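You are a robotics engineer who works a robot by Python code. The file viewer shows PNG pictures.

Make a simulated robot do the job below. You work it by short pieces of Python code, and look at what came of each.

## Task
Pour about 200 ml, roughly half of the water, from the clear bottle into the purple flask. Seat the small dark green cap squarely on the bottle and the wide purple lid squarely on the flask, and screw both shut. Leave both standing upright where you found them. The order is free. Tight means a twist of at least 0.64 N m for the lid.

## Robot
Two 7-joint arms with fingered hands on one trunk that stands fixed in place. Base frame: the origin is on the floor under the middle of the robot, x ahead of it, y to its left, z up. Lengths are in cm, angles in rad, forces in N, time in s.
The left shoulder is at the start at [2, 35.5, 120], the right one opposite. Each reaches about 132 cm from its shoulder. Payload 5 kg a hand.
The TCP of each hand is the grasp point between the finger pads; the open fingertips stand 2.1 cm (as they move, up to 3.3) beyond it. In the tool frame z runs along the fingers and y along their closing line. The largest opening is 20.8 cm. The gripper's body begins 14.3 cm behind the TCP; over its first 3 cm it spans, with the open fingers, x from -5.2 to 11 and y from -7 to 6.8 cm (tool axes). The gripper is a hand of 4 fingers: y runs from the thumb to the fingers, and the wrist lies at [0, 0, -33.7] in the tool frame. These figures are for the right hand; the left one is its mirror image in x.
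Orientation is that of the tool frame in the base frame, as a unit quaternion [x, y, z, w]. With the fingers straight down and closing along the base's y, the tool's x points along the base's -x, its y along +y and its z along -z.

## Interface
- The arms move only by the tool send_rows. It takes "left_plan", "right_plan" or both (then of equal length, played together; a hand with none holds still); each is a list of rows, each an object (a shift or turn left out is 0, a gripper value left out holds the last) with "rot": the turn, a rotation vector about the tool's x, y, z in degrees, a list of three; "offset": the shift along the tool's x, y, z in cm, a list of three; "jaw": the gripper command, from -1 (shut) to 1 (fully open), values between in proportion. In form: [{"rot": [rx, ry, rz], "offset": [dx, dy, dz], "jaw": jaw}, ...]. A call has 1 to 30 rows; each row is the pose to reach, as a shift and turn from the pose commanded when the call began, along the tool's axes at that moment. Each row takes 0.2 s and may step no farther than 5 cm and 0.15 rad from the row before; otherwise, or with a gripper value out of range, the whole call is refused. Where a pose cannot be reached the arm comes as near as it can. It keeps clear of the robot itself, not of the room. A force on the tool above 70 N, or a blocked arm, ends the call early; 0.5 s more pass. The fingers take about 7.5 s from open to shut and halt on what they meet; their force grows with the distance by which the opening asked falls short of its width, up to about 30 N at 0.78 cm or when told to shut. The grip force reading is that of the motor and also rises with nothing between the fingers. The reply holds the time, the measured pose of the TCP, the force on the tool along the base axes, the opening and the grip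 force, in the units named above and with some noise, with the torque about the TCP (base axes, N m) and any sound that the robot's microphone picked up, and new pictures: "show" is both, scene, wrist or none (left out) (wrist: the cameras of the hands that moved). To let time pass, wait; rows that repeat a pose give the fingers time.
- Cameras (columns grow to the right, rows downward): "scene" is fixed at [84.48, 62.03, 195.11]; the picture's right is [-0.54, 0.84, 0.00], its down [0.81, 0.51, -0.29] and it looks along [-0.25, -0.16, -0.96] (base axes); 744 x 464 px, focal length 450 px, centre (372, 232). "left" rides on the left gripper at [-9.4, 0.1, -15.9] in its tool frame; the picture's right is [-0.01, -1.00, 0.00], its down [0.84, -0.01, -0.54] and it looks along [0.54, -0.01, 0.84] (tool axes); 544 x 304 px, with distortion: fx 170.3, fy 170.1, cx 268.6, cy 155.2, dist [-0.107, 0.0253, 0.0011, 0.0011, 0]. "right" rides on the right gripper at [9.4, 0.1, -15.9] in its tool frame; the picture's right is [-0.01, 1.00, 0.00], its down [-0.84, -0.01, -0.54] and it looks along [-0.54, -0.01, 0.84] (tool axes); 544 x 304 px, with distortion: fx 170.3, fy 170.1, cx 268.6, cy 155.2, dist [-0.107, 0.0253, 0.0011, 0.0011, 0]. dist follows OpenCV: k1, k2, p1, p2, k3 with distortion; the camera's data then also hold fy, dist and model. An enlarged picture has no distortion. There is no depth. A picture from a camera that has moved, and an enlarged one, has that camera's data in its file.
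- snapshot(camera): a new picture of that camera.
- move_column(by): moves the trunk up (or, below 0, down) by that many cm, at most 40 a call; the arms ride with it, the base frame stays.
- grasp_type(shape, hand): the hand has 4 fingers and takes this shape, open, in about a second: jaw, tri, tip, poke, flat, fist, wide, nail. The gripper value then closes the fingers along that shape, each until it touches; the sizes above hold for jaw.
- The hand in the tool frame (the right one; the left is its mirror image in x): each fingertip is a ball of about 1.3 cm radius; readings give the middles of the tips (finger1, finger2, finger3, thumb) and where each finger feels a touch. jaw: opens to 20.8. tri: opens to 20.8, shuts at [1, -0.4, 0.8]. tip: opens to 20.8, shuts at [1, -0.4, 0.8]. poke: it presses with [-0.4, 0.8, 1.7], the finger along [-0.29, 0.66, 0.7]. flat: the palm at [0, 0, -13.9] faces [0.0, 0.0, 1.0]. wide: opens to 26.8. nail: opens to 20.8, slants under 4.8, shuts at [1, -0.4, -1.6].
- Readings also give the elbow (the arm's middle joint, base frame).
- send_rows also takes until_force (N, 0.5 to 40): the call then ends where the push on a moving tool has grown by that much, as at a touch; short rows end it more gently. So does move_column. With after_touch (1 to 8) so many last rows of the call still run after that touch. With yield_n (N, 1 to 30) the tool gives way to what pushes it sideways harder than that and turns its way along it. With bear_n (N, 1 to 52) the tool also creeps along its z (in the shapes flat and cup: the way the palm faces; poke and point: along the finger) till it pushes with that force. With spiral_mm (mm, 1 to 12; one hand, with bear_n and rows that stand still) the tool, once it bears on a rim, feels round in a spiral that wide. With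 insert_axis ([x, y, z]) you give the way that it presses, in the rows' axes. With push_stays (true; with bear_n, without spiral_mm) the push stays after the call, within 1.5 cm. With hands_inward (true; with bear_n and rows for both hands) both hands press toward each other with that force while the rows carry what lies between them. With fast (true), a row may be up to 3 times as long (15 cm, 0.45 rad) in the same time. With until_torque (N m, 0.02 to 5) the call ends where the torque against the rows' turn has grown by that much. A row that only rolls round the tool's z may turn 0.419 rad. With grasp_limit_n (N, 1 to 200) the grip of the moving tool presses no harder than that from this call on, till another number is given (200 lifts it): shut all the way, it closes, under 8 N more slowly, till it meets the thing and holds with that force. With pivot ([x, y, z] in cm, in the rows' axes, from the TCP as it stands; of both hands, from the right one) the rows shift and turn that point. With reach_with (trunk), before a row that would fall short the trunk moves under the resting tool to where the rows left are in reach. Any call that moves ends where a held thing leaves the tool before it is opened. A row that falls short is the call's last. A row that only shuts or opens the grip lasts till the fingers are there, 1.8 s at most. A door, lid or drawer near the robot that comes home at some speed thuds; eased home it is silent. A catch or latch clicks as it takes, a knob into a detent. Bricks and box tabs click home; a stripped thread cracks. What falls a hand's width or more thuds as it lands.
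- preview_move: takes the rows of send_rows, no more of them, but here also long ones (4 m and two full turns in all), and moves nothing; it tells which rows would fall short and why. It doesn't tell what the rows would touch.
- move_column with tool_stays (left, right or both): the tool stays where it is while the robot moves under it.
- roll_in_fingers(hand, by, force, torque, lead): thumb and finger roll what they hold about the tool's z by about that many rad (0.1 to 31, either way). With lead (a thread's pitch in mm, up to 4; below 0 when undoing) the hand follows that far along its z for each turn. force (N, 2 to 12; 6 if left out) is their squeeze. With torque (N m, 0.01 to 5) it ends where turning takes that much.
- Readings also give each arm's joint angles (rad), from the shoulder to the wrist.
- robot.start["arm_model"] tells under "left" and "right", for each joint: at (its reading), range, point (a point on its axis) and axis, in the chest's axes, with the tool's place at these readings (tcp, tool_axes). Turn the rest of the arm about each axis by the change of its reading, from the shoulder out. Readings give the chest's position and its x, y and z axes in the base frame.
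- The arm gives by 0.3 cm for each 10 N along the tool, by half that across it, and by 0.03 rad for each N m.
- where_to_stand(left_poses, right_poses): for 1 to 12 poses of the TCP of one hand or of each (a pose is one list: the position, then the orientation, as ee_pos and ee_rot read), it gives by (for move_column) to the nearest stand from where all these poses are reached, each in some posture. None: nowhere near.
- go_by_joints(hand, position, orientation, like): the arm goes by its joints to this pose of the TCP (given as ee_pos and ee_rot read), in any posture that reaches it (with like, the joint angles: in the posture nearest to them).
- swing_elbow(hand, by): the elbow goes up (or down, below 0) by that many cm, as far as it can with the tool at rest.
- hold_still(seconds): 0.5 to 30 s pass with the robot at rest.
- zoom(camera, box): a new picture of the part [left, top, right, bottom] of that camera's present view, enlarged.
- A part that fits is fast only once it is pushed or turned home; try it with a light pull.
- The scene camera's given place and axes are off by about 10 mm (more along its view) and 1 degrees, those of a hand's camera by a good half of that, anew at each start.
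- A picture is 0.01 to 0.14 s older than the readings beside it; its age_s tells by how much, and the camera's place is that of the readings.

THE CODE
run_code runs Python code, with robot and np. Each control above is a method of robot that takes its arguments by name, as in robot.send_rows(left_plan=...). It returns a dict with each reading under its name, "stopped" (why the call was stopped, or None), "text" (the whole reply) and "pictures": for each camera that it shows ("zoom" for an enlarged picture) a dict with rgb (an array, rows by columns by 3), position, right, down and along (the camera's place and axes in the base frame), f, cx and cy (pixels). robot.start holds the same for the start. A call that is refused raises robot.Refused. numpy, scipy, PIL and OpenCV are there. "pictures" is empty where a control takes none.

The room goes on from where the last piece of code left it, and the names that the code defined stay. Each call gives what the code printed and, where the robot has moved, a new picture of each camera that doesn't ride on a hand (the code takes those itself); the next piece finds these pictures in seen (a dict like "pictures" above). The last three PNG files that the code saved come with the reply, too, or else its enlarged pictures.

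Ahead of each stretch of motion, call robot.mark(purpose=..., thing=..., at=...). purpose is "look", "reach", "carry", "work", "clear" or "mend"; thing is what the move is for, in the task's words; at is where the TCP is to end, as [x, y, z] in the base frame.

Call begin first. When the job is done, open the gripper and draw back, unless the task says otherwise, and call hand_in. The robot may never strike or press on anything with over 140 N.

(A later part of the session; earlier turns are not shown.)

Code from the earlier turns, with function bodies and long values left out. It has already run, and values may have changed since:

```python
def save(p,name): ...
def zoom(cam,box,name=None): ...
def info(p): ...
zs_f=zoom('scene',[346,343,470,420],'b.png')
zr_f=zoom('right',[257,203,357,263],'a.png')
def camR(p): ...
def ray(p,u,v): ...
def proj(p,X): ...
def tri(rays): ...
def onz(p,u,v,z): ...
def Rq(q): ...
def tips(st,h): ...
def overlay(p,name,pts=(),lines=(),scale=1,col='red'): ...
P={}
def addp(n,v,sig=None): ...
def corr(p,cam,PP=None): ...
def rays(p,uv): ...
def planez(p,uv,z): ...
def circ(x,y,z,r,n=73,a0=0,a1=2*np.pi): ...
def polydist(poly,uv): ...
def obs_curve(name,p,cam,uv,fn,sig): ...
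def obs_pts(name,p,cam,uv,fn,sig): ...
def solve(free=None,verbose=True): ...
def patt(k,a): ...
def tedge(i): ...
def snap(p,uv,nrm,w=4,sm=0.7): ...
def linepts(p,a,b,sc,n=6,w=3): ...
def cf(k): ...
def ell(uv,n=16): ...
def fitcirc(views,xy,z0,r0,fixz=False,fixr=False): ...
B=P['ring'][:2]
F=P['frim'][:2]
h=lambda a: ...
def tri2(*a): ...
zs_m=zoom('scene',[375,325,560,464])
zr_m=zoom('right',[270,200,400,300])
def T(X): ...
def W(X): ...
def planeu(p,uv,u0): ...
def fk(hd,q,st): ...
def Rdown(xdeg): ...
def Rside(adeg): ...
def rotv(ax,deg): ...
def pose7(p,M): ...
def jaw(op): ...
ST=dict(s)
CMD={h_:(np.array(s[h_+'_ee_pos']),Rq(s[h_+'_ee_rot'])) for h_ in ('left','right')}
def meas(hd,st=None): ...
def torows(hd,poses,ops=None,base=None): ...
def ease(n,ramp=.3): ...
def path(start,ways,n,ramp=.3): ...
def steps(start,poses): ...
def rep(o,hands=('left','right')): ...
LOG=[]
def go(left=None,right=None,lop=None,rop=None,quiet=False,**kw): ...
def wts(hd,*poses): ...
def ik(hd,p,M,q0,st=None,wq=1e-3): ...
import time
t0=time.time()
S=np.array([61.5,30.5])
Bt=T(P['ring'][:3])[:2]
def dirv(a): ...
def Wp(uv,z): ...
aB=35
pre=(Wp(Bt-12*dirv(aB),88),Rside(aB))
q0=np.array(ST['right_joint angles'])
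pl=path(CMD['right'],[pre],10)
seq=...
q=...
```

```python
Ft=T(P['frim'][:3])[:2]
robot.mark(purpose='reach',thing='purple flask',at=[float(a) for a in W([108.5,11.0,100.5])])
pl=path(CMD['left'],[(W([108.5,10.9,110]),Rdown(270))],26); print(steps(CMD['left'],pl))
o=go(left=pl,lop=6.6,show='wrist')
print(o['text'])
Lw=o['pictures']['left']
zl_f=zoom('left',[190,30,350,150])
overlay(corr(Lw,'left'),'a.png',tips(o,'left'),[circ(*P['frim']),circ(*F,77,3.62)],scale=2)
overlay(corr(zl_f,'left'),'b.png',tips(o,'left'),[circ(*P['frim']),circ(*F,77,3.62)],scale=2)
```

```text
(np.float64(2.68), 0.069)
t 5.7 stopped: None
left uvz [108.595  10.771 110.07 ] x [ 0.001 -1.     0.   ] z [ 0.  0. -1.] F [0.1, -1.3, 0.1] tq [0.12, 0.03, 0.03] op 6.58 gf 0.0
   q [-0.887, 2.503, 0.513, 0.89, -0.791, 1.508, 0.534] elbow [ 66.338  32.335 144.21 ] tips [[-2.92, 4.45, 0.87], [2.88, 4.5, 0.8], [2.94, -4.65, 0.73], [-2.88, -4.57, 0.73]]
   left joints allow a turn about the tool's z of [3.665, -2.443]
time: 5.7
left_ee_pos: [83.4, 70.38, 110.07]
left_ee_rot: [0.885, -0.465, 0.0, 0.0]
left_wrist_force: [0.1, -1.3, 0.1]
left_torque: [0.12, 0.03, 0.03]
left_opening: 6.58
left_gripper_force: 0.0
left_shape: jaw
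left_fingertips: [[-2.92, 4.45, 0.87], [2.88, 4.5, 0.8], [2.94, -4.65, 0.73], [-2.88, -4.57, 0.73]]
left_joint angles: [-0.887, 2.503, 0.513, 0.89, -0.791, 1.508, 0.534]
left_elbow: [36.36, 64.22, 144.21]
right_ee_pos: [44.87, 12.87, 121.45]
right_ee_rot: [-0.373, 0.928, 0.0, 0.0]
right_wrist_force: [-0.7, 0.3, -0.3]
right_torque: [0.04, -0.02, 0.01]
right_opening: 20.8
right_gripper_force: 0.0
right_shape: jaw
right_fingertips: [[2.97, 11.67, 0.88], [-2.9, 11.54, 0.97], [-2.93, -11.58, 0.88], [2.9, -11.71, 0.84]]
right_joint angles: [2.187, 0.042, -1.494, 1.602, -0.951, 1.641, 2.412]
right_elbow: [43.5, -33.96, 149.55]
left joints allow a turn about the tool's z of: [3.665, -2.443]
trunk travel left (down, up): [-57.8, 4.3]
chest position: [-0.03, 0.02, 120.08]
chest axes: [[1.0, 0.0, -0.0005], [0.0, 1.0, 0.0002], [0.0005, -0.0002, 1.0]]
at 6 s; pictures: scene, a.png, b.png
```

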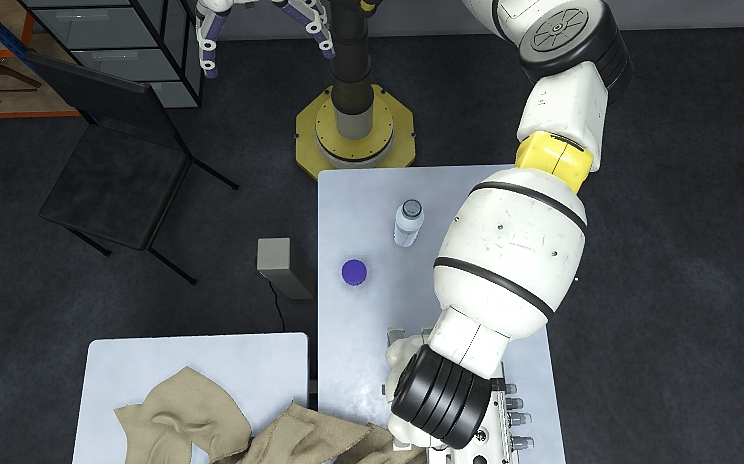

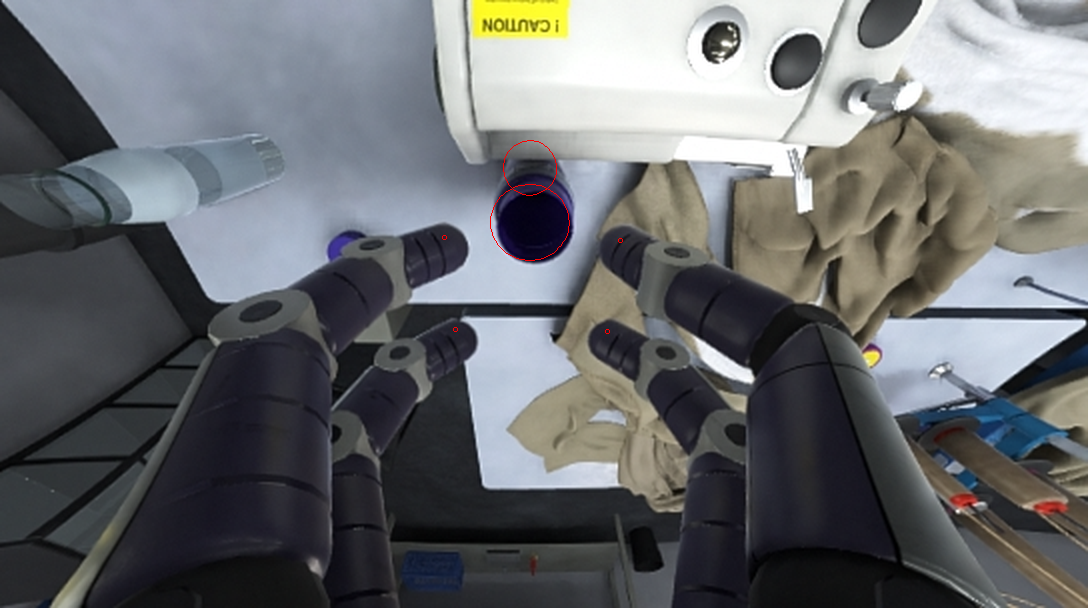

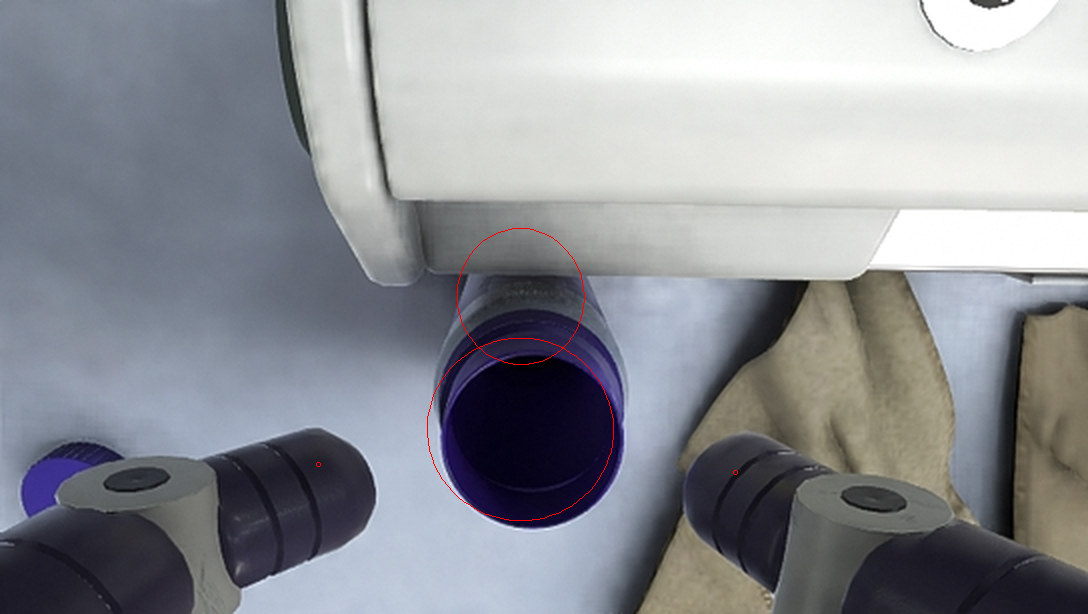

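```python
zl_b2=zoom('left',[0,50,160,130]); zl_tp=zoom('left',[190,100,340,190]); zl_f2=zoom('left',[225,70,310,140])
overlay(corr(zl_b2,'left'),'a.png',[],[circ(*P['ring']),circ(*B,77.1,3.31),circ(*B,88.84,3.19)],scale=2)
def sph(p,X,r=1.3):
    d=X-p['position'];L=np.linalg.norm(d);d/=L;a=np.cross(d,[.3,.5,.8]);a/=np.linalg.norm(a);b=np.cross(d,a);t=np.linspace(0,2*np.pi,49)
    return X+r/np.sqrt(1-(r/L)**2)*(np.cos(t)[:,None]*a+np.sin(t)[:,None]*b)
def bright(p,g=0.6):
    q=dict(p);q['rgb']=(255*(np.asarray(p['rgb'])/255.)**g).astype(np.uint8);return q
c=corr(zl_tp,'left'); o1=o
overlay(bright(c),'b.png',tips(o,'left'),[sph(c,X) for X in tips(o,'left')],scale=2)
overlay(bright(zl_f2),'c.png',scale=2)
```

```text
at 6 s; pictures: a.png, b.png, c.png
```

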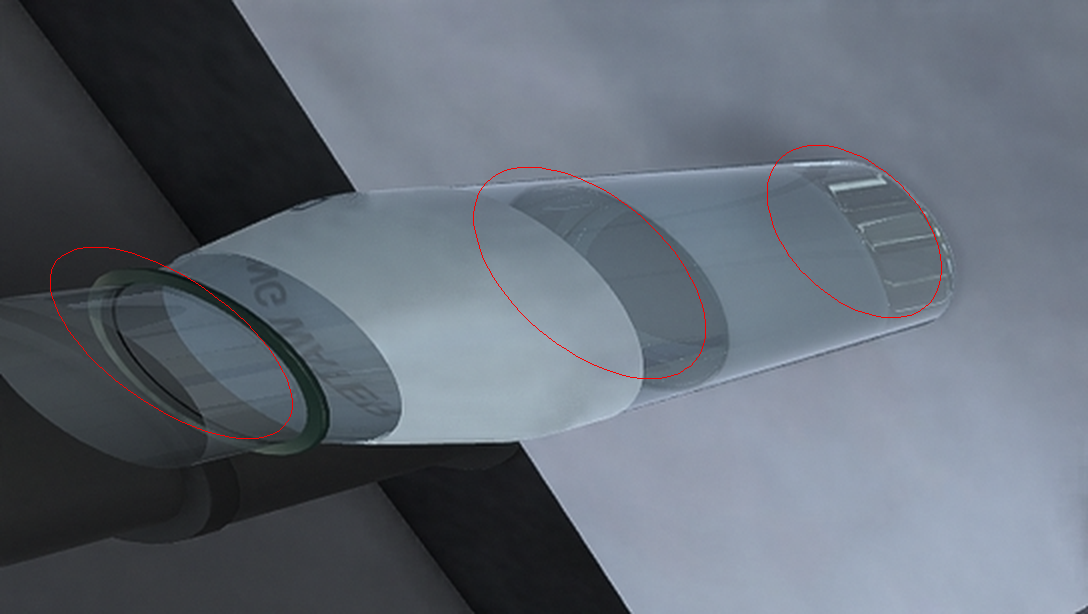

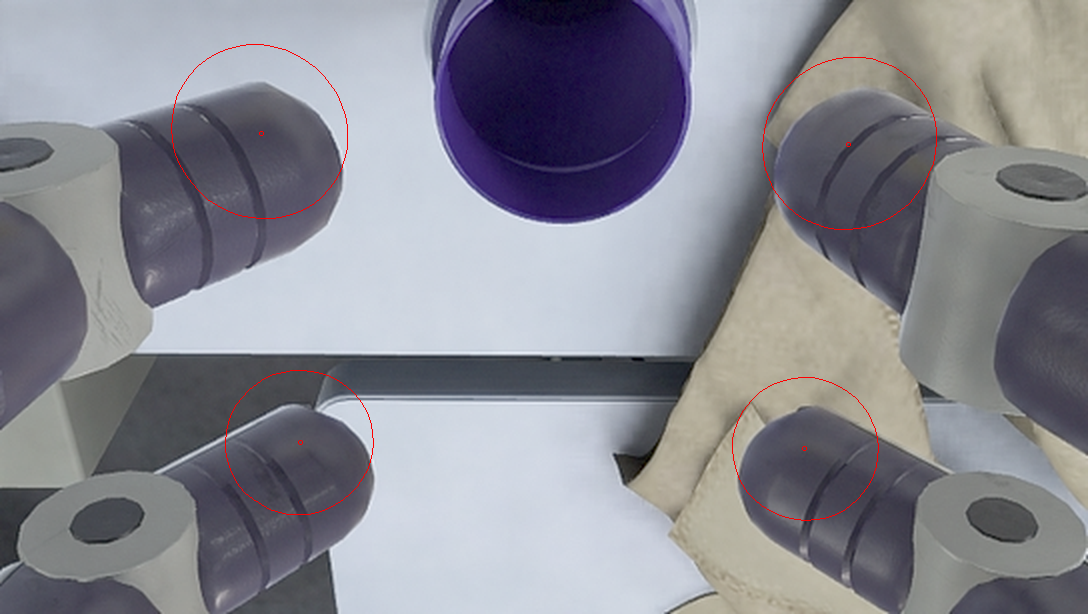

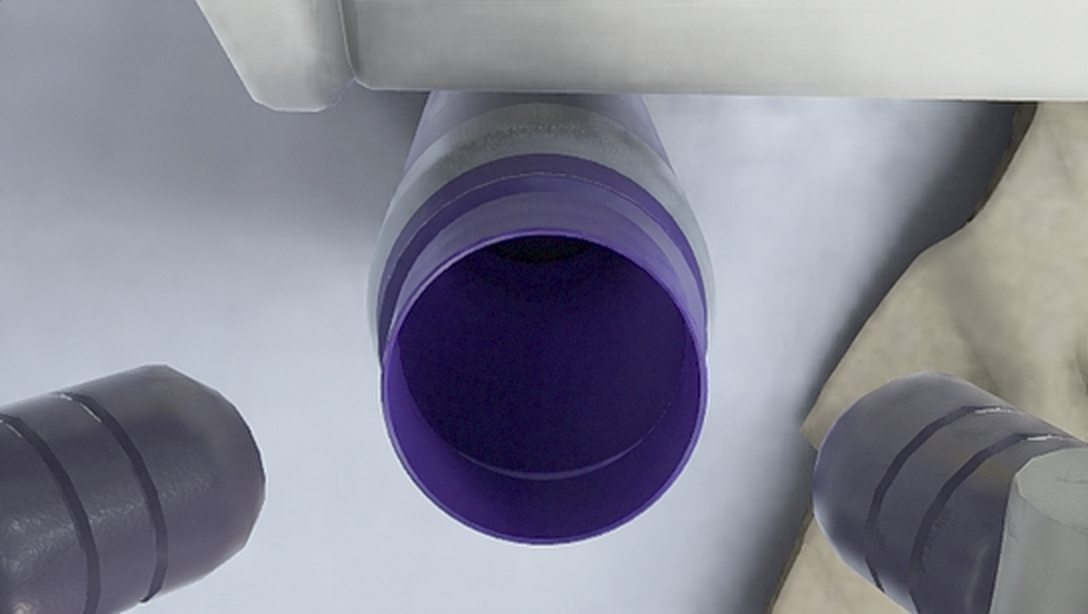

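```python
obs_curve('frim_l',zl_f2,'left',h([(545,228),(381,392),(708,395),(545,545),(430,499),(660,498)]),cf('frim'),1.2)
obs_curve('ring_l2',zl_b2,'left',h([(135,268),(89,300),(329,415),(285,454),(240,307)]),cf('ring'),1.5)
obs_curve('t0_l2',zl_b2,'left',np.r_[linepts(zl_b2,(240,10),(350,183),2,3),linepts(zl_b2,(528,455),(620,598),2,3)],tedge(0),1)
obs_curve('t1_l2',zl_tp,'left',linepts(zl_tp,(170,353),(680,357),2,5),tedge(1),1)
for nm,a,b,c_ in (('caut',(583,190),(538,349),(473,37)),('sight',(625,553),(481,431),(720,44))):
    addp(nm,tri2((zs_m,'scene',a[0]/1.5,a[1]/1.5),(zr_m,'right',b[0]/2,b[1]/2))[0]); fn=(lambda k:(lambda PP:PP[k]))(nm)
    obs_pts(nm+'s',zs_m,'scene',np.array([a])/1.5,fn,2);obs_pts(nm+'r',zr_m,'right',h([b]),fn,1.5);obs_pts(nm+'l',Lw,'left',h([c_]),fn,1.5)
solve()
for k in ('ring','lid','cap','frim','mb','table'): print(k,T(P[k][:3]))
c=corr(zl_f2,'left')
for z in (95,96,97,98): print(z,T(planez(c,h([(300,111),(255,100),(700,95)]),z)))
c=corr(zl_tp,'left')
overlay(bright(c),'b.png',tips(o1,'left'),[sph(c,X) for X in tips(o1,'left')]+[circ(*P['frim'])],scale=2)
```

```text
scene [-0.365  0.386 -1.43  -0.005  0.007 -0.002] +- [0.182 0.206 0.371 0.001 0.001 0.001]
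left [ 0.08  -0.262  0.037 -0.007  0.013  0.007] +- [0.062 0.22  0.314 0.001 0.    0.001]
right [ 0.207  0.838  0.469 -0.002 -0.002  0.005] +- [0.176 0.301 0.32  0.002 0.002 0.001]
small [16.114 16.396  0.001] +- [0.025 0.432 0.002]
big [27.553  5.081  0.054] +- [0.054 0.466 0.002]
table [47.132 20.237 76.625  0.602 59.714] +- [0.066 0.121 0.38  0.001 0.108]
ring [50.581 51.766 99.361  2.199] +- [0.043 0.096 0.373 0.013]
lid [66.926 45.798 79.376  3.263] +- [0.04  0.101 0.38  0.017]
cap [44.32  78.783 78.712  2.165] +- [0.044 0.044 0.406 0.017]
frim [ 83.28   71.165 100.374   3.   ] +- [0.067 0.087 0.375 0.016]
mb [76.233 70.89  77.044] +- [0.098 0.113 0.437]
caut [ 73.634  79.031 103.885] +- [0.103 0.12  0.427]
sight [ 84.408  86.583 104.284] +- [0.116 0.136 0.437]
[('smscene', 0.29), ('bgscene', 0.28), ('smleft', 0.11), ('bgleft', 0.17), ('smright', 0.24), ('bgright', 0.31), ('t0scene', 0.33), ('t1scene', 0.24), ('t2scene', 0.37), ('t0left', 0.51), ('t1left', 0.3), ('t2left', 0.37), ('t0right', 0.37), ('t1right', 0.32), ('ring_s', 0.74), ('ring_r', 0.46), ('ring_l', 0.23), ('lid_s', 0.53), ('lid_r', 0.59), ('lid_l', 0.62), ('cap_s', 0.57), ('cap_l', 0.41), ('frim_s', 0.39), ('frim_r', 0.14), ('mb_s', 0.04), ('mb_r', 0.07), ('frim_l', 0.26), ('ring_l2', 0.47), ('t0_l2', 0.13), ('t1_l2', 0.99), ('cauts', 0.14), ('cautr', 0.37), ('cautl', 0.12), ('sights', 0.22), ('sightr', 0.04), ('sightl', 0.24)]
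ring [71.005 14.017 99.361]
lid [81.095 -0.158 79.376]
cap [81.146 39.83  78.712]
frim [108.941  11.486 100.374]
mb [102.977  15.25   77.044]
table [ 50.305 -10.015  76.625]
95 [[104.058  15.412  95.   ]
 [103.182  15.602  95.   ]
 [112.033  15.819  95.   ]]
96 [[104.202  15.573  96.   ]
 [103.355  15.757  96.   ]
 [111.919  15.967  96.   ]]
97 [[104.347  15.734  97.   ]
 [103.528  15.912  97.   ]
 [111.804  16.115  97.   ]]
98 [[104.491  15.895  98.   ]
 [103.701  16.067  98.   ]
 [111.69   16.262  98.   ]]
at 6 s; pictures: b.png
```

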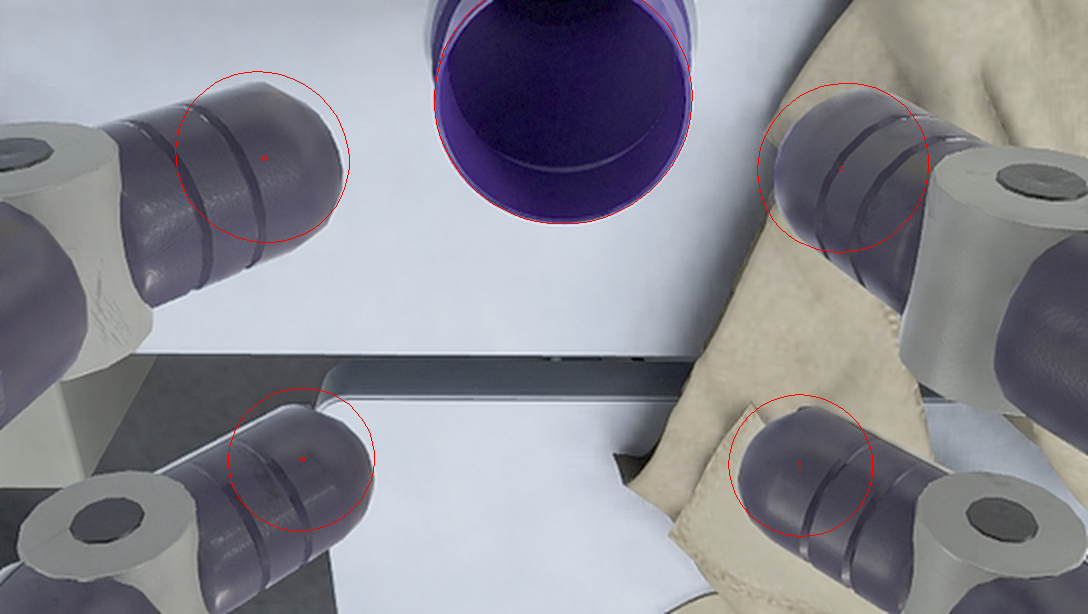

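```python
F0=T(P['frim'][:3]).copy(); B0=T(P['ring'][:3]).copy()
pl=path(CMD['left'],[(W([108.88,11.25,105]),Rdown(270)),(W([108.9,11.4,99.8]),Rdown(270))],20,ramp=.15)
o=go(left=pl,lop=5.8,until_force=5,show='wrist')
Lw=o['pictures']['left']; z=zoom('left',[190,95,350,190]); c=corr(z,'left')
overlay(bright(c),'b.png',tips(o,'left'),[circ(*P['frim'])],scale=2); overlay(Lw,'a.png',scale=2)
```

```text
t 10.5 stopped: None
left uvz [108.969  11.351  99.84 ] x [-0.001 -1.     0.   ] z [ 0.  0. -1.] F [0.2, 0.9, 0.1] tq [-0.04, -0.01, 0.01] op 5.81 gf 0.0
   q [-0.955, 2.456, 0.499, 0.986, -0.819, 1.363, 0.562] elbow [ 68.097  33.748 140.69 ] tips [[-2.9, 4.12, 0.8], [2.91, 4.15, 0.74], [2.93, -4.11, 0.87], [-2.88, -4.2, 0.74]]
   left joints allow a turn about the tool's z of [3.665, -2.443]
at 10 s; pictures: scene, b.png, a.png
```

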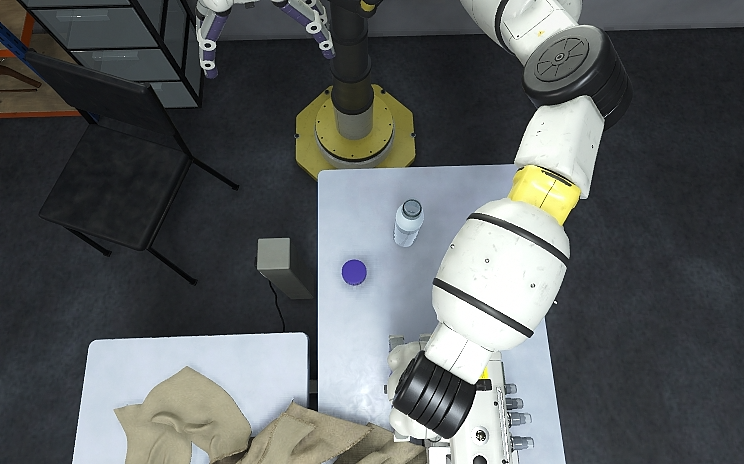

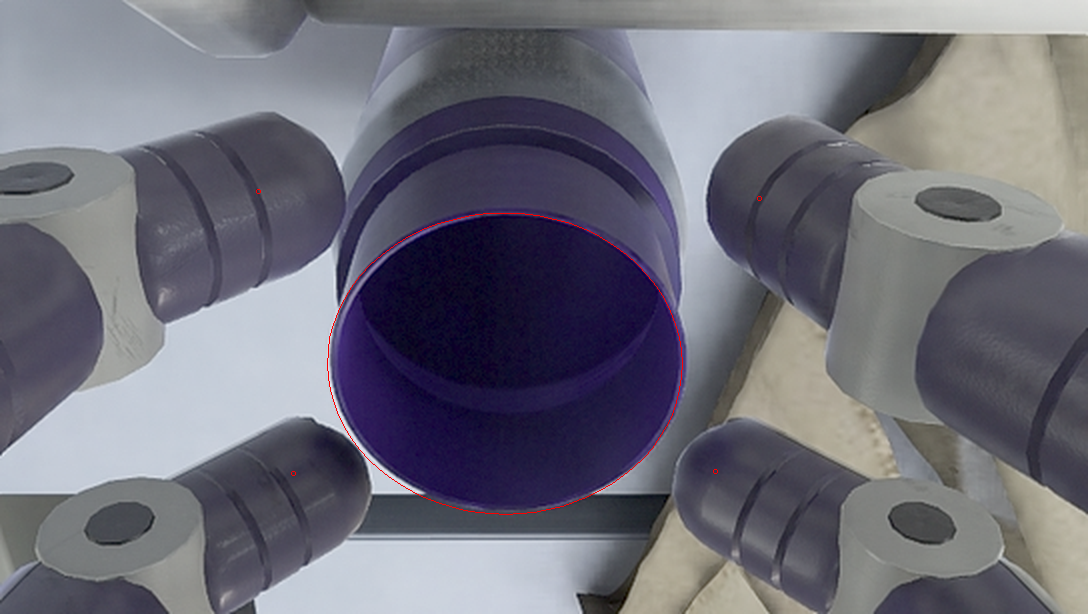

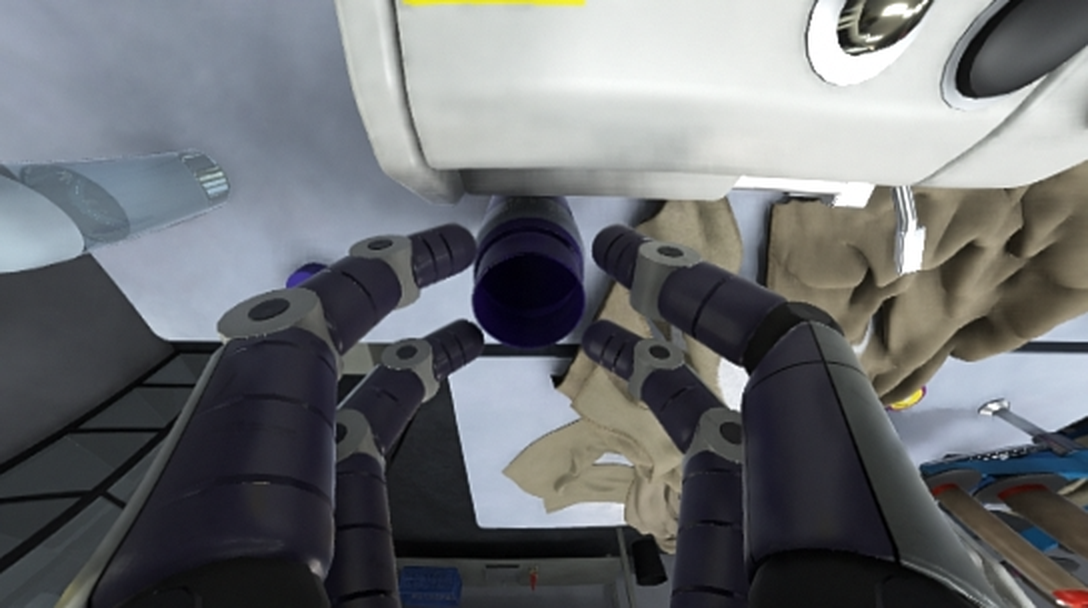

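```python
obs_curve('frim_l3',z,'left',h([(512,209),(331,358),(687,360),(508,512),(382,468),(635,467)]),cf('frim'),1.2)
o=go(left=[CMD['left']]*2,lop=0,grasp_limit_n=16,show='wrist')
print(o['text'])
zg=zoom('left',[190,95,350,190]); c=corr(zg,'left')
overlay(bright(c),'b.png',tips(o,'left'),[circ(*P['frim'])],scale=2)
```

```text
t 12.1 stopped: None
left uvz [109.142  11.427  99.82 ] x [-0.001 -1.    -0.001] z [ 0.002  0.001 -1.   ] F [0.2, 0.2, -0.6] tq [0.04, -0.02, -0.01] op 3.09 gf 11.0
   q [-0.955, 2.454, 0.499, 0.988, -0.819, 1.361, 0.562] elbow [ 68.097  33.748 140.69 ] tips [[-2.9, 2.7, 0.81], [2.89, 2.73, 0.85], [2.92, -2.51, 0.74], [-2.94, -2.7, 0.78]]
   left_mean force [-0.18, 0.3, 0.29]
   left_touch [[-2.13, 2.12, 0.86], [2.27, 1.91, 0.83], [2.1, -1.92, 0.74], [-2.42, -1.95, 0.82]]
   right_mean force [-0.06, 0.18, -0.11]
   left joints allow a turn about the tool's z of [3.665, -2.443]
time: 12.1
left_ee_pos: [83.48, 71.23, 99.82]
left_ee_rot: [0.885, -0.466, 0.0, -0.001]
left_wrist_force: [0.2, 0.2, -0.6]
left_mean force: [-0.18, 0.3, 0.29]
left_torque: [0.04, -0.02, -0.01]
left_opening: 3.09
left_gripper_force: 11.0
left_shape: jaw
left_fingertips: [[-2.9, 2.7, 0.81], [2.89, 2.73, 0.85], [2.92, -2.51, 0.74], [-2.94, -2.7, 0.78]]
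left_touch: [[-2.13, 2.12, 0.86], [2.27, 1.91, 0.83], [2.1, -1.92, 0.74], [-2.42, -1.95, 0.82]]
left_joint angles: [-0.955, 2.454, 0.499, 0.988, -0.819, 1.361, 0.562]
left_elbow: [37.01, 66.38, 140.69]
right_ee_pos: [44.89, 12.89, 121.44]
right_ee_rot: [-0.373, 0.928, 0.0, 0.0]
right_wrist_force: [-0.2, 0.3, -0.3]
right_mean force: [-0.06, 0.18, -0.11]
right_torque: [-0.01, -0.02, -0.01]
right_opening: 20.8
right_gripper_force: 0.1
right_shape: jaw
right_fingertips: [[2.97, 11.67, 0.88], [-2.9, 11.54, 0.97], [-2.93, -11.58, 0.88], [2.9, -11.71, 0.84]]
right_joint angles: [2.187, 0.042, -1.494, 1.602, -0.951, 1.641, 2.412]
right_elbow: [43.36, -34.12, 149.83]
left joints allow a turn about the tool's z of: [3.665, -2.443]
trunk travel left (down, up): [-57.8, 4.3]
chest position: [-0.0, 0.05, 120.07]
chest axes: [[1.0, 0.0, -0.0007], [0.0, 1.0, 0.0], [0.0007, 0.0, 1.0]]
at 12 s; pictures: scene, b.png
```

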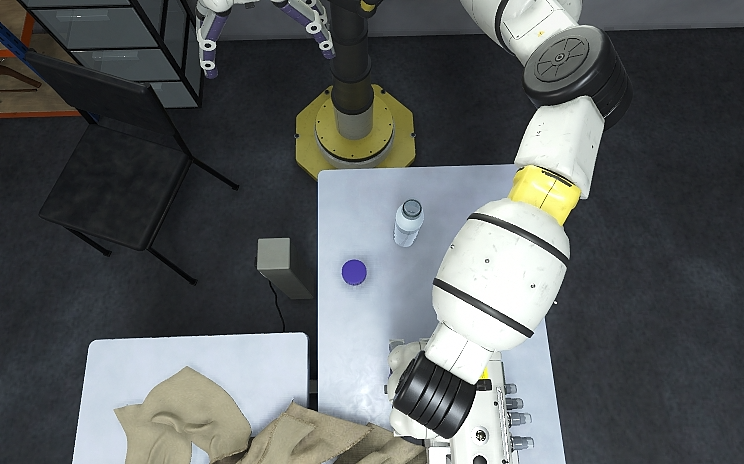

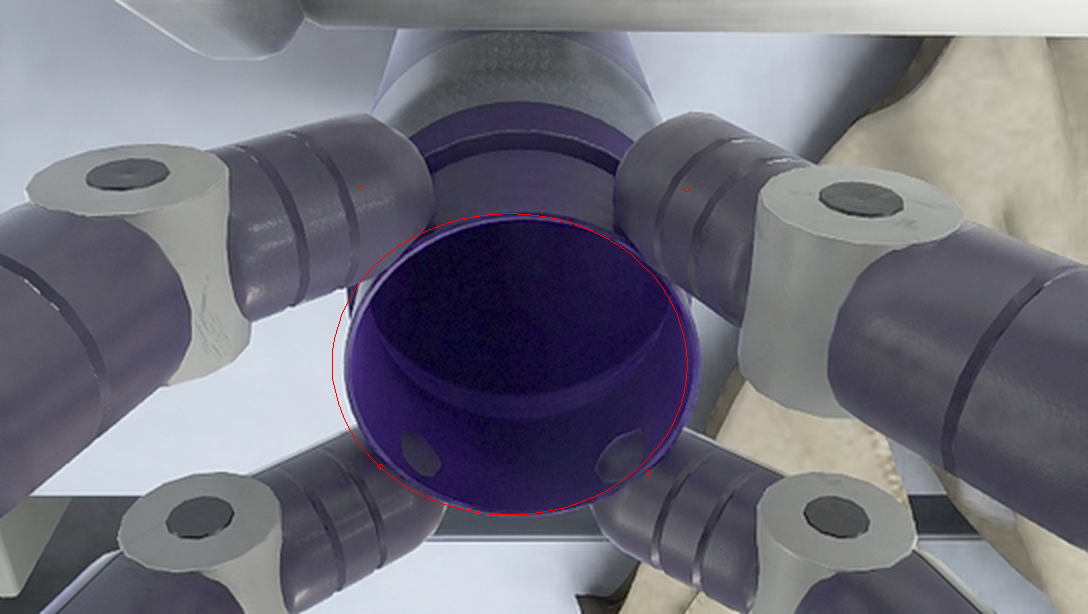

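```python
Bt=B0[:2]; S=np.array([62.0,30.5])
robot.mark(purpose='carry',thing='purple flask',at=[float(a) for a in Wp(S,99.8)])
M=Rdown(270)
def spath(start,ways,n,ramp=.3):
    ps=np.array([start[0]]+[w[0] for w in ways]); Ms=[start[1]]+[w[1] for w in ways]
    return path(start,ways,n,ramp)
pl=path(CMD['left'],[(W([108.7,10.7,101.2]),M),(W([104,9,103.5]),M),(W([95,11.5,104]),M),(W([82,24,104]),M),(W([70,29.7,103.6]),M),(Wp(S,100.8),M)],25)
print(steps(CMD['left'],pl)); print(np.array([T(p) for p,_ in pl[:8]]))
o=go(left=pl,show='wrist')
zg2=zoom('left',[190,95,350,190]); c=corr(zg2,'left')
overlay(bright(c),'b.png',tips(o,'left'),scale=2)
zsf=zoom('scene',[410,130,570,240],'a.png')
```

```text
(np.float64(3.03), 0.0)
[[108.89   11.258 100.1  ]
 [108.773  10.855 100.924]
 [108.265  10.279 101.821]
 [106.608   9.51  102.797]
 [104.185   9.004 103.476]
 [101.69    9.246 103.719]
 [ 98.86    9.999 103.898]
 [ 96.084  11.036 103.99 ]]
t 14.5 stopped: stopped in row 9 (left hand): the held thing left the tool; the commanded pose is now the measured one
left uvz [ 94.283  12.174 103.78 ] x [-0.001 -1.     0.001] z [ 0.003 -0.001 -1.   ] F [-1.1, -0.3, 0.1] tq [0.01, -0.05, 0.01] op 0.0 gf 0.1
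   q [-0.597, 2.342, 0.382, 1.52, -0.913, 1.293, 0.838] elbow [ 61.3    44.339 148.28 ] tips [[-2.9, 1.2, 0.94], [2.96, 1.23, 0.74], [2.95, -1.4, 0.84], [-2.81, -1.35, 0.94]]
   left joints allow a turn about the tool's z of [4.014, -2.269]
   stopped in row 9 (left hand) the held thing left the tool; the commanded pose is now the measured one
at 14 s; pictures: scene, b.png, a.png
```

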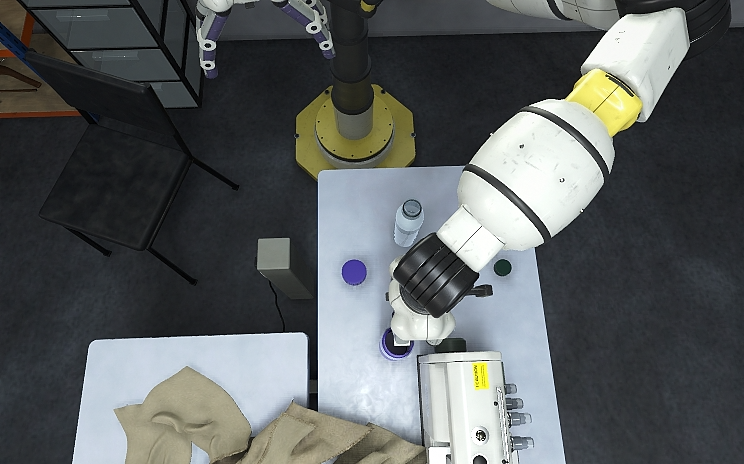

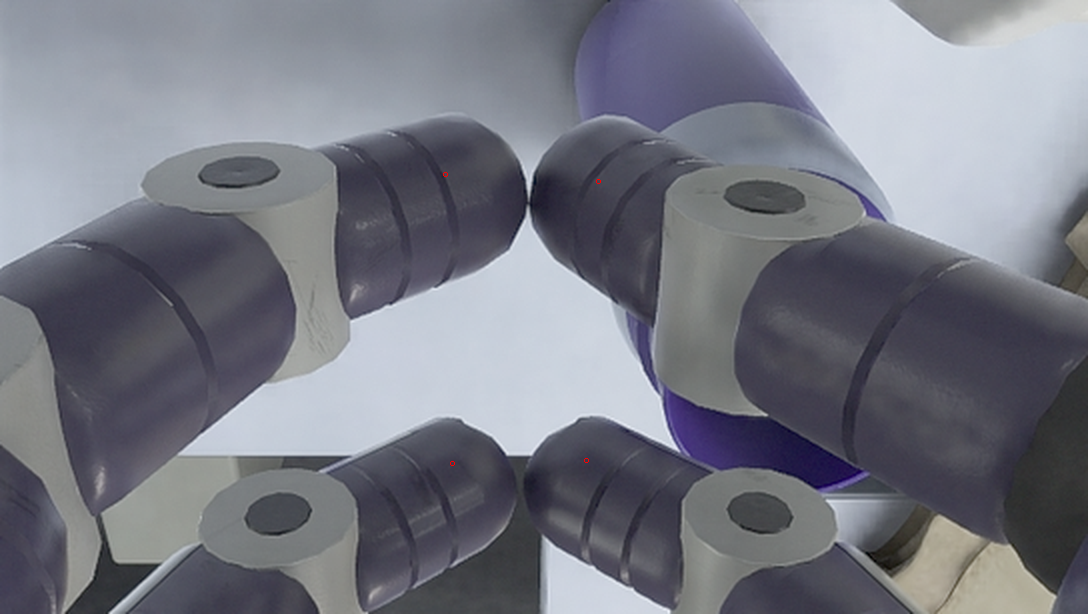

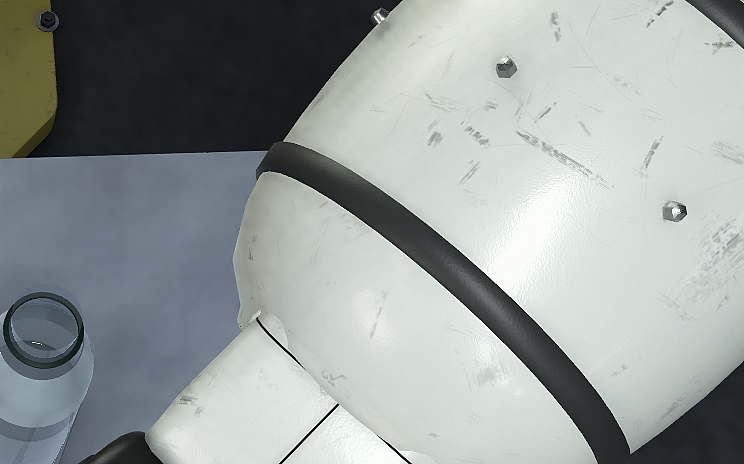

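```python
print(LOG[-1]['text'])
zsf=zoom('scene',[335,305,459,382],'a.png')
o=robot.snapshot(camera='left'); print(o['text']); Lw=o['pictures']['left']; overlay(bright(Lw),'b.png',scale=2)
zg3=zoom('left',[215,80,385,190]); overlay(bright(zg3),'c.png',scale=2)
```

```text
time: 14.5
left_ee_pos: [70.81, 63.43, 103.78]
left_ee_rot: [0.885, -0.466, 0.001, -0.001]
left_wrist_force: [-1.1, -0.3, 0.1]
left_torque: [0.01, -0.05, 0.01]
left_opening: 0.0
left_gripper_force: 0.1
left_shape: jaw
left_fingertips: [[-2.9, 1.2, 0.94], [2.96, 1.23, 0.74], [2.95, -1.4, 0.84], [-2.81, -1.35, 0.94]]
left_joint angles: [-0.597, 2.342, 0.382, 1.52, -0.913, 1.293, 0.838]
left_elbow: [25.41, 71.26, 148.28]
right_ee_pos: [44.87, 12.9, 121.44]
right_ee_rot: [-0.373, 0.928, 0.0, 0.0]
right_wrist_force: [-0.2, 0.4, 0.6]
right_torque: [-0.04, -0.08, -0.01]
right_opening: 20.8
right_gripper_force: 0.0
right_shape: jaw
right_fingertips: [[2.97, 11.67, 0.88], [-2.9, 11.54, 0.97], [-2.93, -11.58, 0.88], [2.9, -11.71, 0.84]]
right_joint angles: [2.187, 0.042, -1.492, 1.6, -0.949, 1.642, 2.41]
right_elbow: [43.19, -34.31, 149.86]
left joints allow a turn about the tool's z of: [4.014, -2.269]
trunk travel left (down, up): [-57.7, 4.4]
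chest position: [-0.04, -0.02, 120.08]
chest axes: [[1.0, 0.0, -0.0005], [0.0, 1.0, 0.0], [0.0005, 0.0, 1.0]]
stopped in row 9 (left hand): the held thing left the tool; the commanded pose is now the measured one
taken
at 14 s; pictures: a.png, b.png, c.png
```

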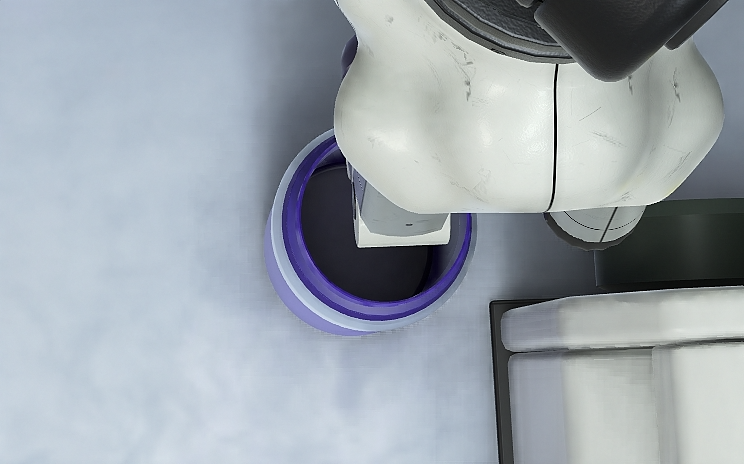

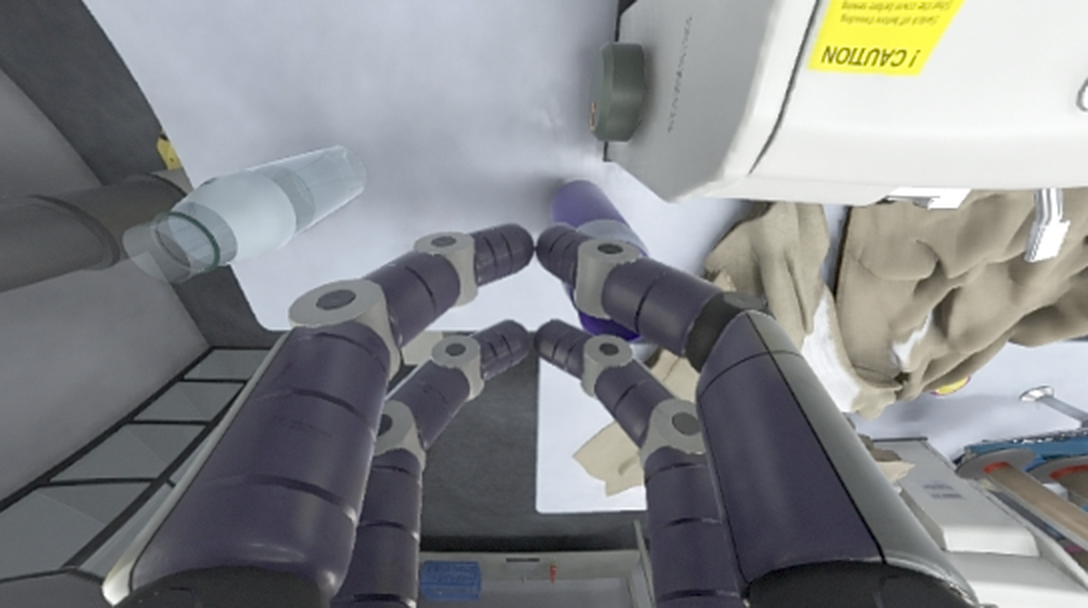

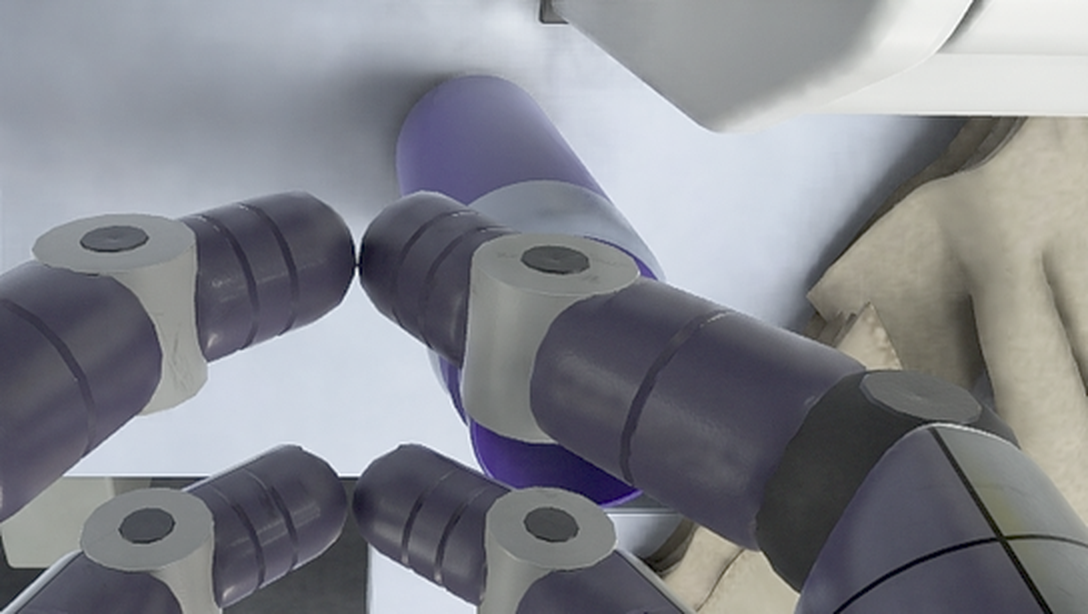

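```python
addp('f2',W([100.2,9.5,0])[:2]); addp('fbot',[77.1,3.62])
obs_curve('fb_s',zs_f,'scene',[(257,222),(275,168),(320,135),(275,275)],lambda PP:circ(*PP['frim'][:2],*PP['fbot']),2)
obs_curve('fb_r',zr_f,'right',h([(460,53),(391,100),(410,68),(505,70)]),lambda PP:circ(*PP['frim'][:2],*PP['fbot']),1.5)
obs_curve('f2_s',zsf,'scene',[(296,215),(385,306),(474,218),(322,280),(450,279)],lambda PP:circ(*PP['f2'],*PP['frim'][2:]),2)
obs_curve('f2b_s',zsf,'scene',[(265,250),(345,336),(288,310)],lambda PP:circ(*PP['f2'],*PP['fbot']),2)
obs_curve('f2_l',zg3,'left',h([(471,430),(500,482),(590,507),(635,495)]),lambda PP:circ(*PP['f2'],*PP['frim'][2:]),1.5)
obs_curve('f2b_l',zg3,'left',h([(396,155),(475,74),(420,98),(520,88)]),lambda PP:circ(*PP['f2'],*PP['fbot']),1.5)
obs_pts('mb_l',zg3,'left',h([(540,22)]),lambda PP:PP['mb'],1.5)
solve()
print(T([*P['f2'],0]),T(P['frim'][:3]),T(P['ring'][:3]))
Ls=[circ(*P['f2'],*P['frim'][2:]),circ(*P['f2'],*P['fbot'])]
overlay(corr(zsf,'scene'),'a.png',lines=Ls,scale=1.5);overlay(bright(corr(zg3,'left')),'b.png',lines=Ls,scale=2)
zl_b3=zoom('left',[50,60,200,150]); Bx=P['ring'][:2]
overlay(corr(zl_b3,'left'),'c.png',[],[circ(*P['ring'])],scale=2)
```

```text
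scene [-0.434  0.295 -1.499 -0.006  0.007 -0.001] +- [0.16  0.184 0.363 0.001 0.001 0.001]
left [ 0.038 -0.203  0.072 -0.007  0.013  0.008] +- [0.053 0.212 0.307 0.001 0.    0.001]
right [ 0.224  0.7    0.462 -0.002 -0.003  0.006] +- [0.17  0.288 0.314 0.002 0.002 0.001]
small [16.113 16.39   0.   ] +- [0.024 0.413 0.002]
big [27.552  5.059  0.053] +- [0.052 0.44  0.002]
table [47.109 20.153 76.547  0.601 59.786] +- [0.066 0.114 0.371 0.001 0.102]
ring [50.556 51.706 99.303  2.202] +- [0.041 0.086 0.365 0.013]
lid [66.931 45.722 79.313  3.267] +- [0.038 0.092 0.37  0.017]
cap [44.316 78.774 78.608  2.167] +- [0.044 0.042 0.397 0.017]
frim [ 83.313  71.115 100.303   3.018] +- [0.058 0.079 0.363 0.013]
mb [76.265 70.814 76.983] +- [0.087 0.095 0.417]
caut [ 73.654  78.984 103.837] +- [0.102 0.118 0.419]
sight [ 84.456  86.546 104.228] +- [0.11  0.135 0.429]
f2 [77.584 64.585] +- [0.062 0.085]
fbot [76.95   3.662] +- [0.396 0.037]
[('smscene', 0.28), ('bgscene', 0.25), ('smleft', 0.11), ('bgleft', 0.17), ('smright', 0.2), ('bgright', 0.25), ('t0scene', 0.32), ('t1scene', 0.25), ('t2scene', 0.38), ('t0left', 0.58), ('t1left', 0.28), ('t2left', 0.37), ('t0right', 0.35), ('t1right', 0.28), ('ring_s', 0.73), ('ring_r', 0.44), ('ring_l', 0.21), ('lid_s', 0.52), ('lid_r', 0.63), ('lid_l', 0.62), ('cap_s', 0.57), ('cap_l', 0.41), ('frim_s', 0.34), ('frim_r', 0.29), ('mb_s', 0.22), ('mb_r', 0.07), ('frim_l', 0.7), ('ring_l2', 0.42), ('t0_l2', 0.07), ('t1_l2', 1.21), ('cauts', 0.18), ('cautr', 0.33), ('cautl', 0.16), ('sights', 0.22), ('sightr', 0.07), ('sightl', 0.24), ('frim_l3', 0.58), ('fb_s', 0.45), ('fb_r', 0.27), ('f2_s', 0.81), ('f2b_s', 0.51), ('f2_l', 0.44), ('f2b_l', 0.79), ('mb_l', 0.34)]
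[100.52    9.289   0.   ] [108.939  11.426 100.303] [70.949 13.982 99.304]
at 14 s; pictures: a.png, b.png, c.png
```

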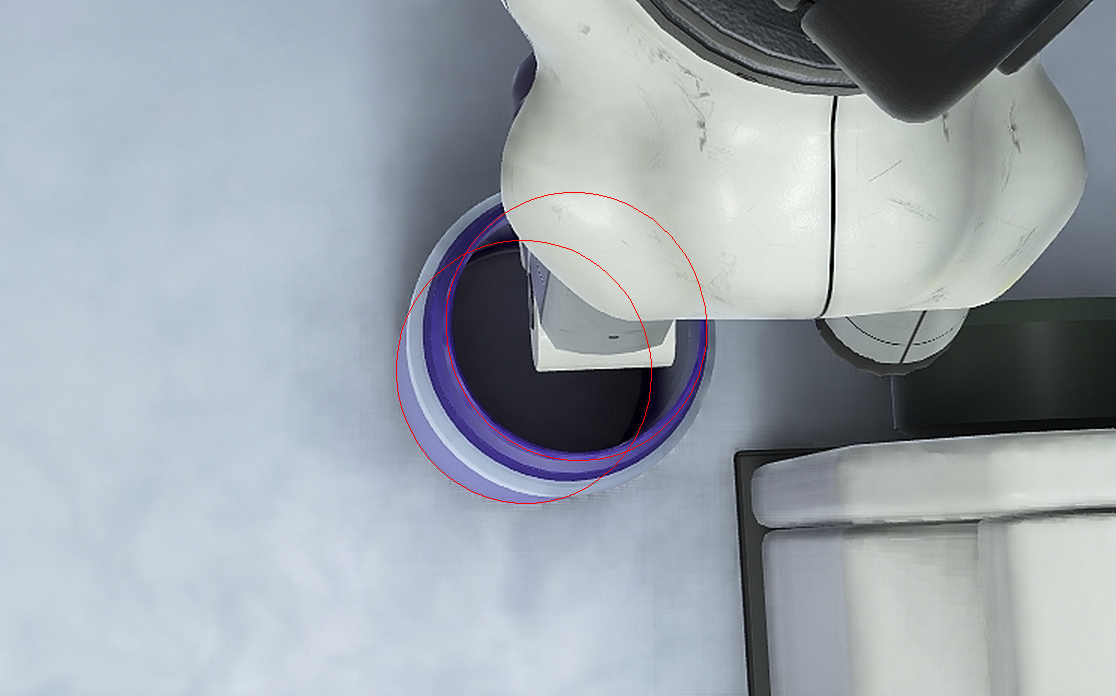

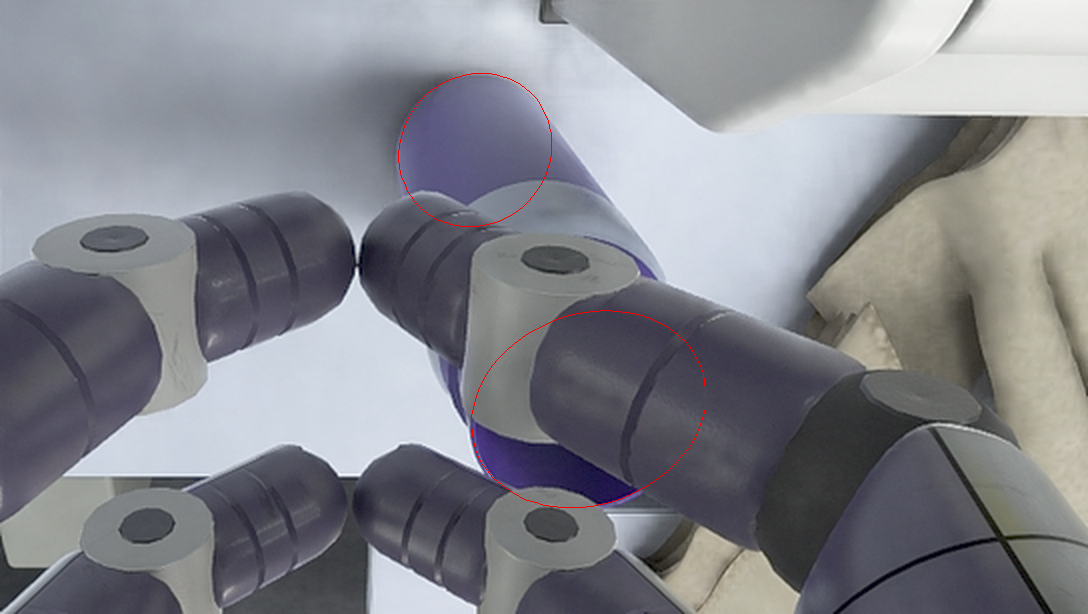

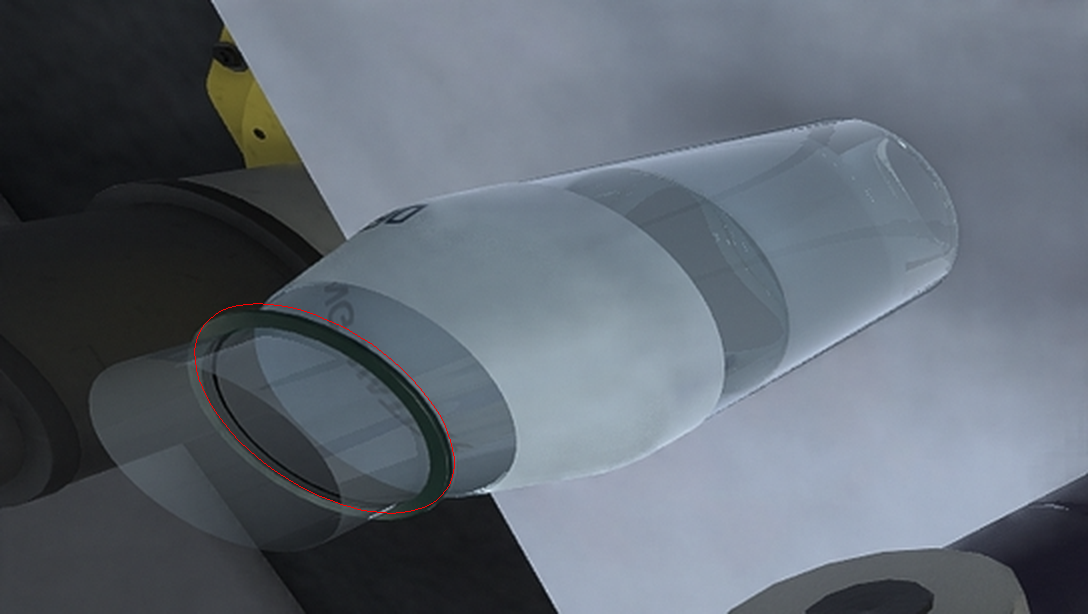

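```python
obs_curve('ring_l3',zl_b3,'left',h([(255,307),(193,352),(453,465),(395,519),(380,360)]),cf('ring'),2)
F2=T([*P['f2'],0])[:2]
robot.mark(purpose='mend',thing='purple flask',at=[float(a) for a in Wp(F2,90.3)])
M=Rdown(270)
pl=path(CMD['left'],[(W([97,11,105.3]),M),(Wp(F2,105),M)],11)
pl2=path(pl[-1],[(Wp(F2,90.3),M)],19,ramp=.2)
o=go(left=pl+pl2,lop=8.2,until_force=6,grasp_limit_n=200,show='wrist')
Lw=o['pictures']['left']; overlay(bright(corr(Lw,'left')),'a.png',tips(o,'left'),Ls,scale=2)
```

```text
t 24.3 stopped: None
left uvz [100.538   9.27   90.35 ] x [-0.001 -1.     0.001] z [ 0.003 -0.001 -1.   ] F [0.0, 0.8, 1.1] tq [0.02, -0.01, -0.02] op 8.18 gf 0.1
   q [-0.904, 2.372, 0.475, 1.354, -0.944, 1.162, 0.792] elbow [ 67.1    38.388 140.59 ] tips [[-2.87, 5.27, 0.82], [2.81, 5.43, 0.8], [2.85, -5.35, 0.92], [-2.92, -5.38, 0.84]]
   left joints allow a turn about the tool's z of [3.84, -2.269]
at 24 s; pictures: scene, a.png
```

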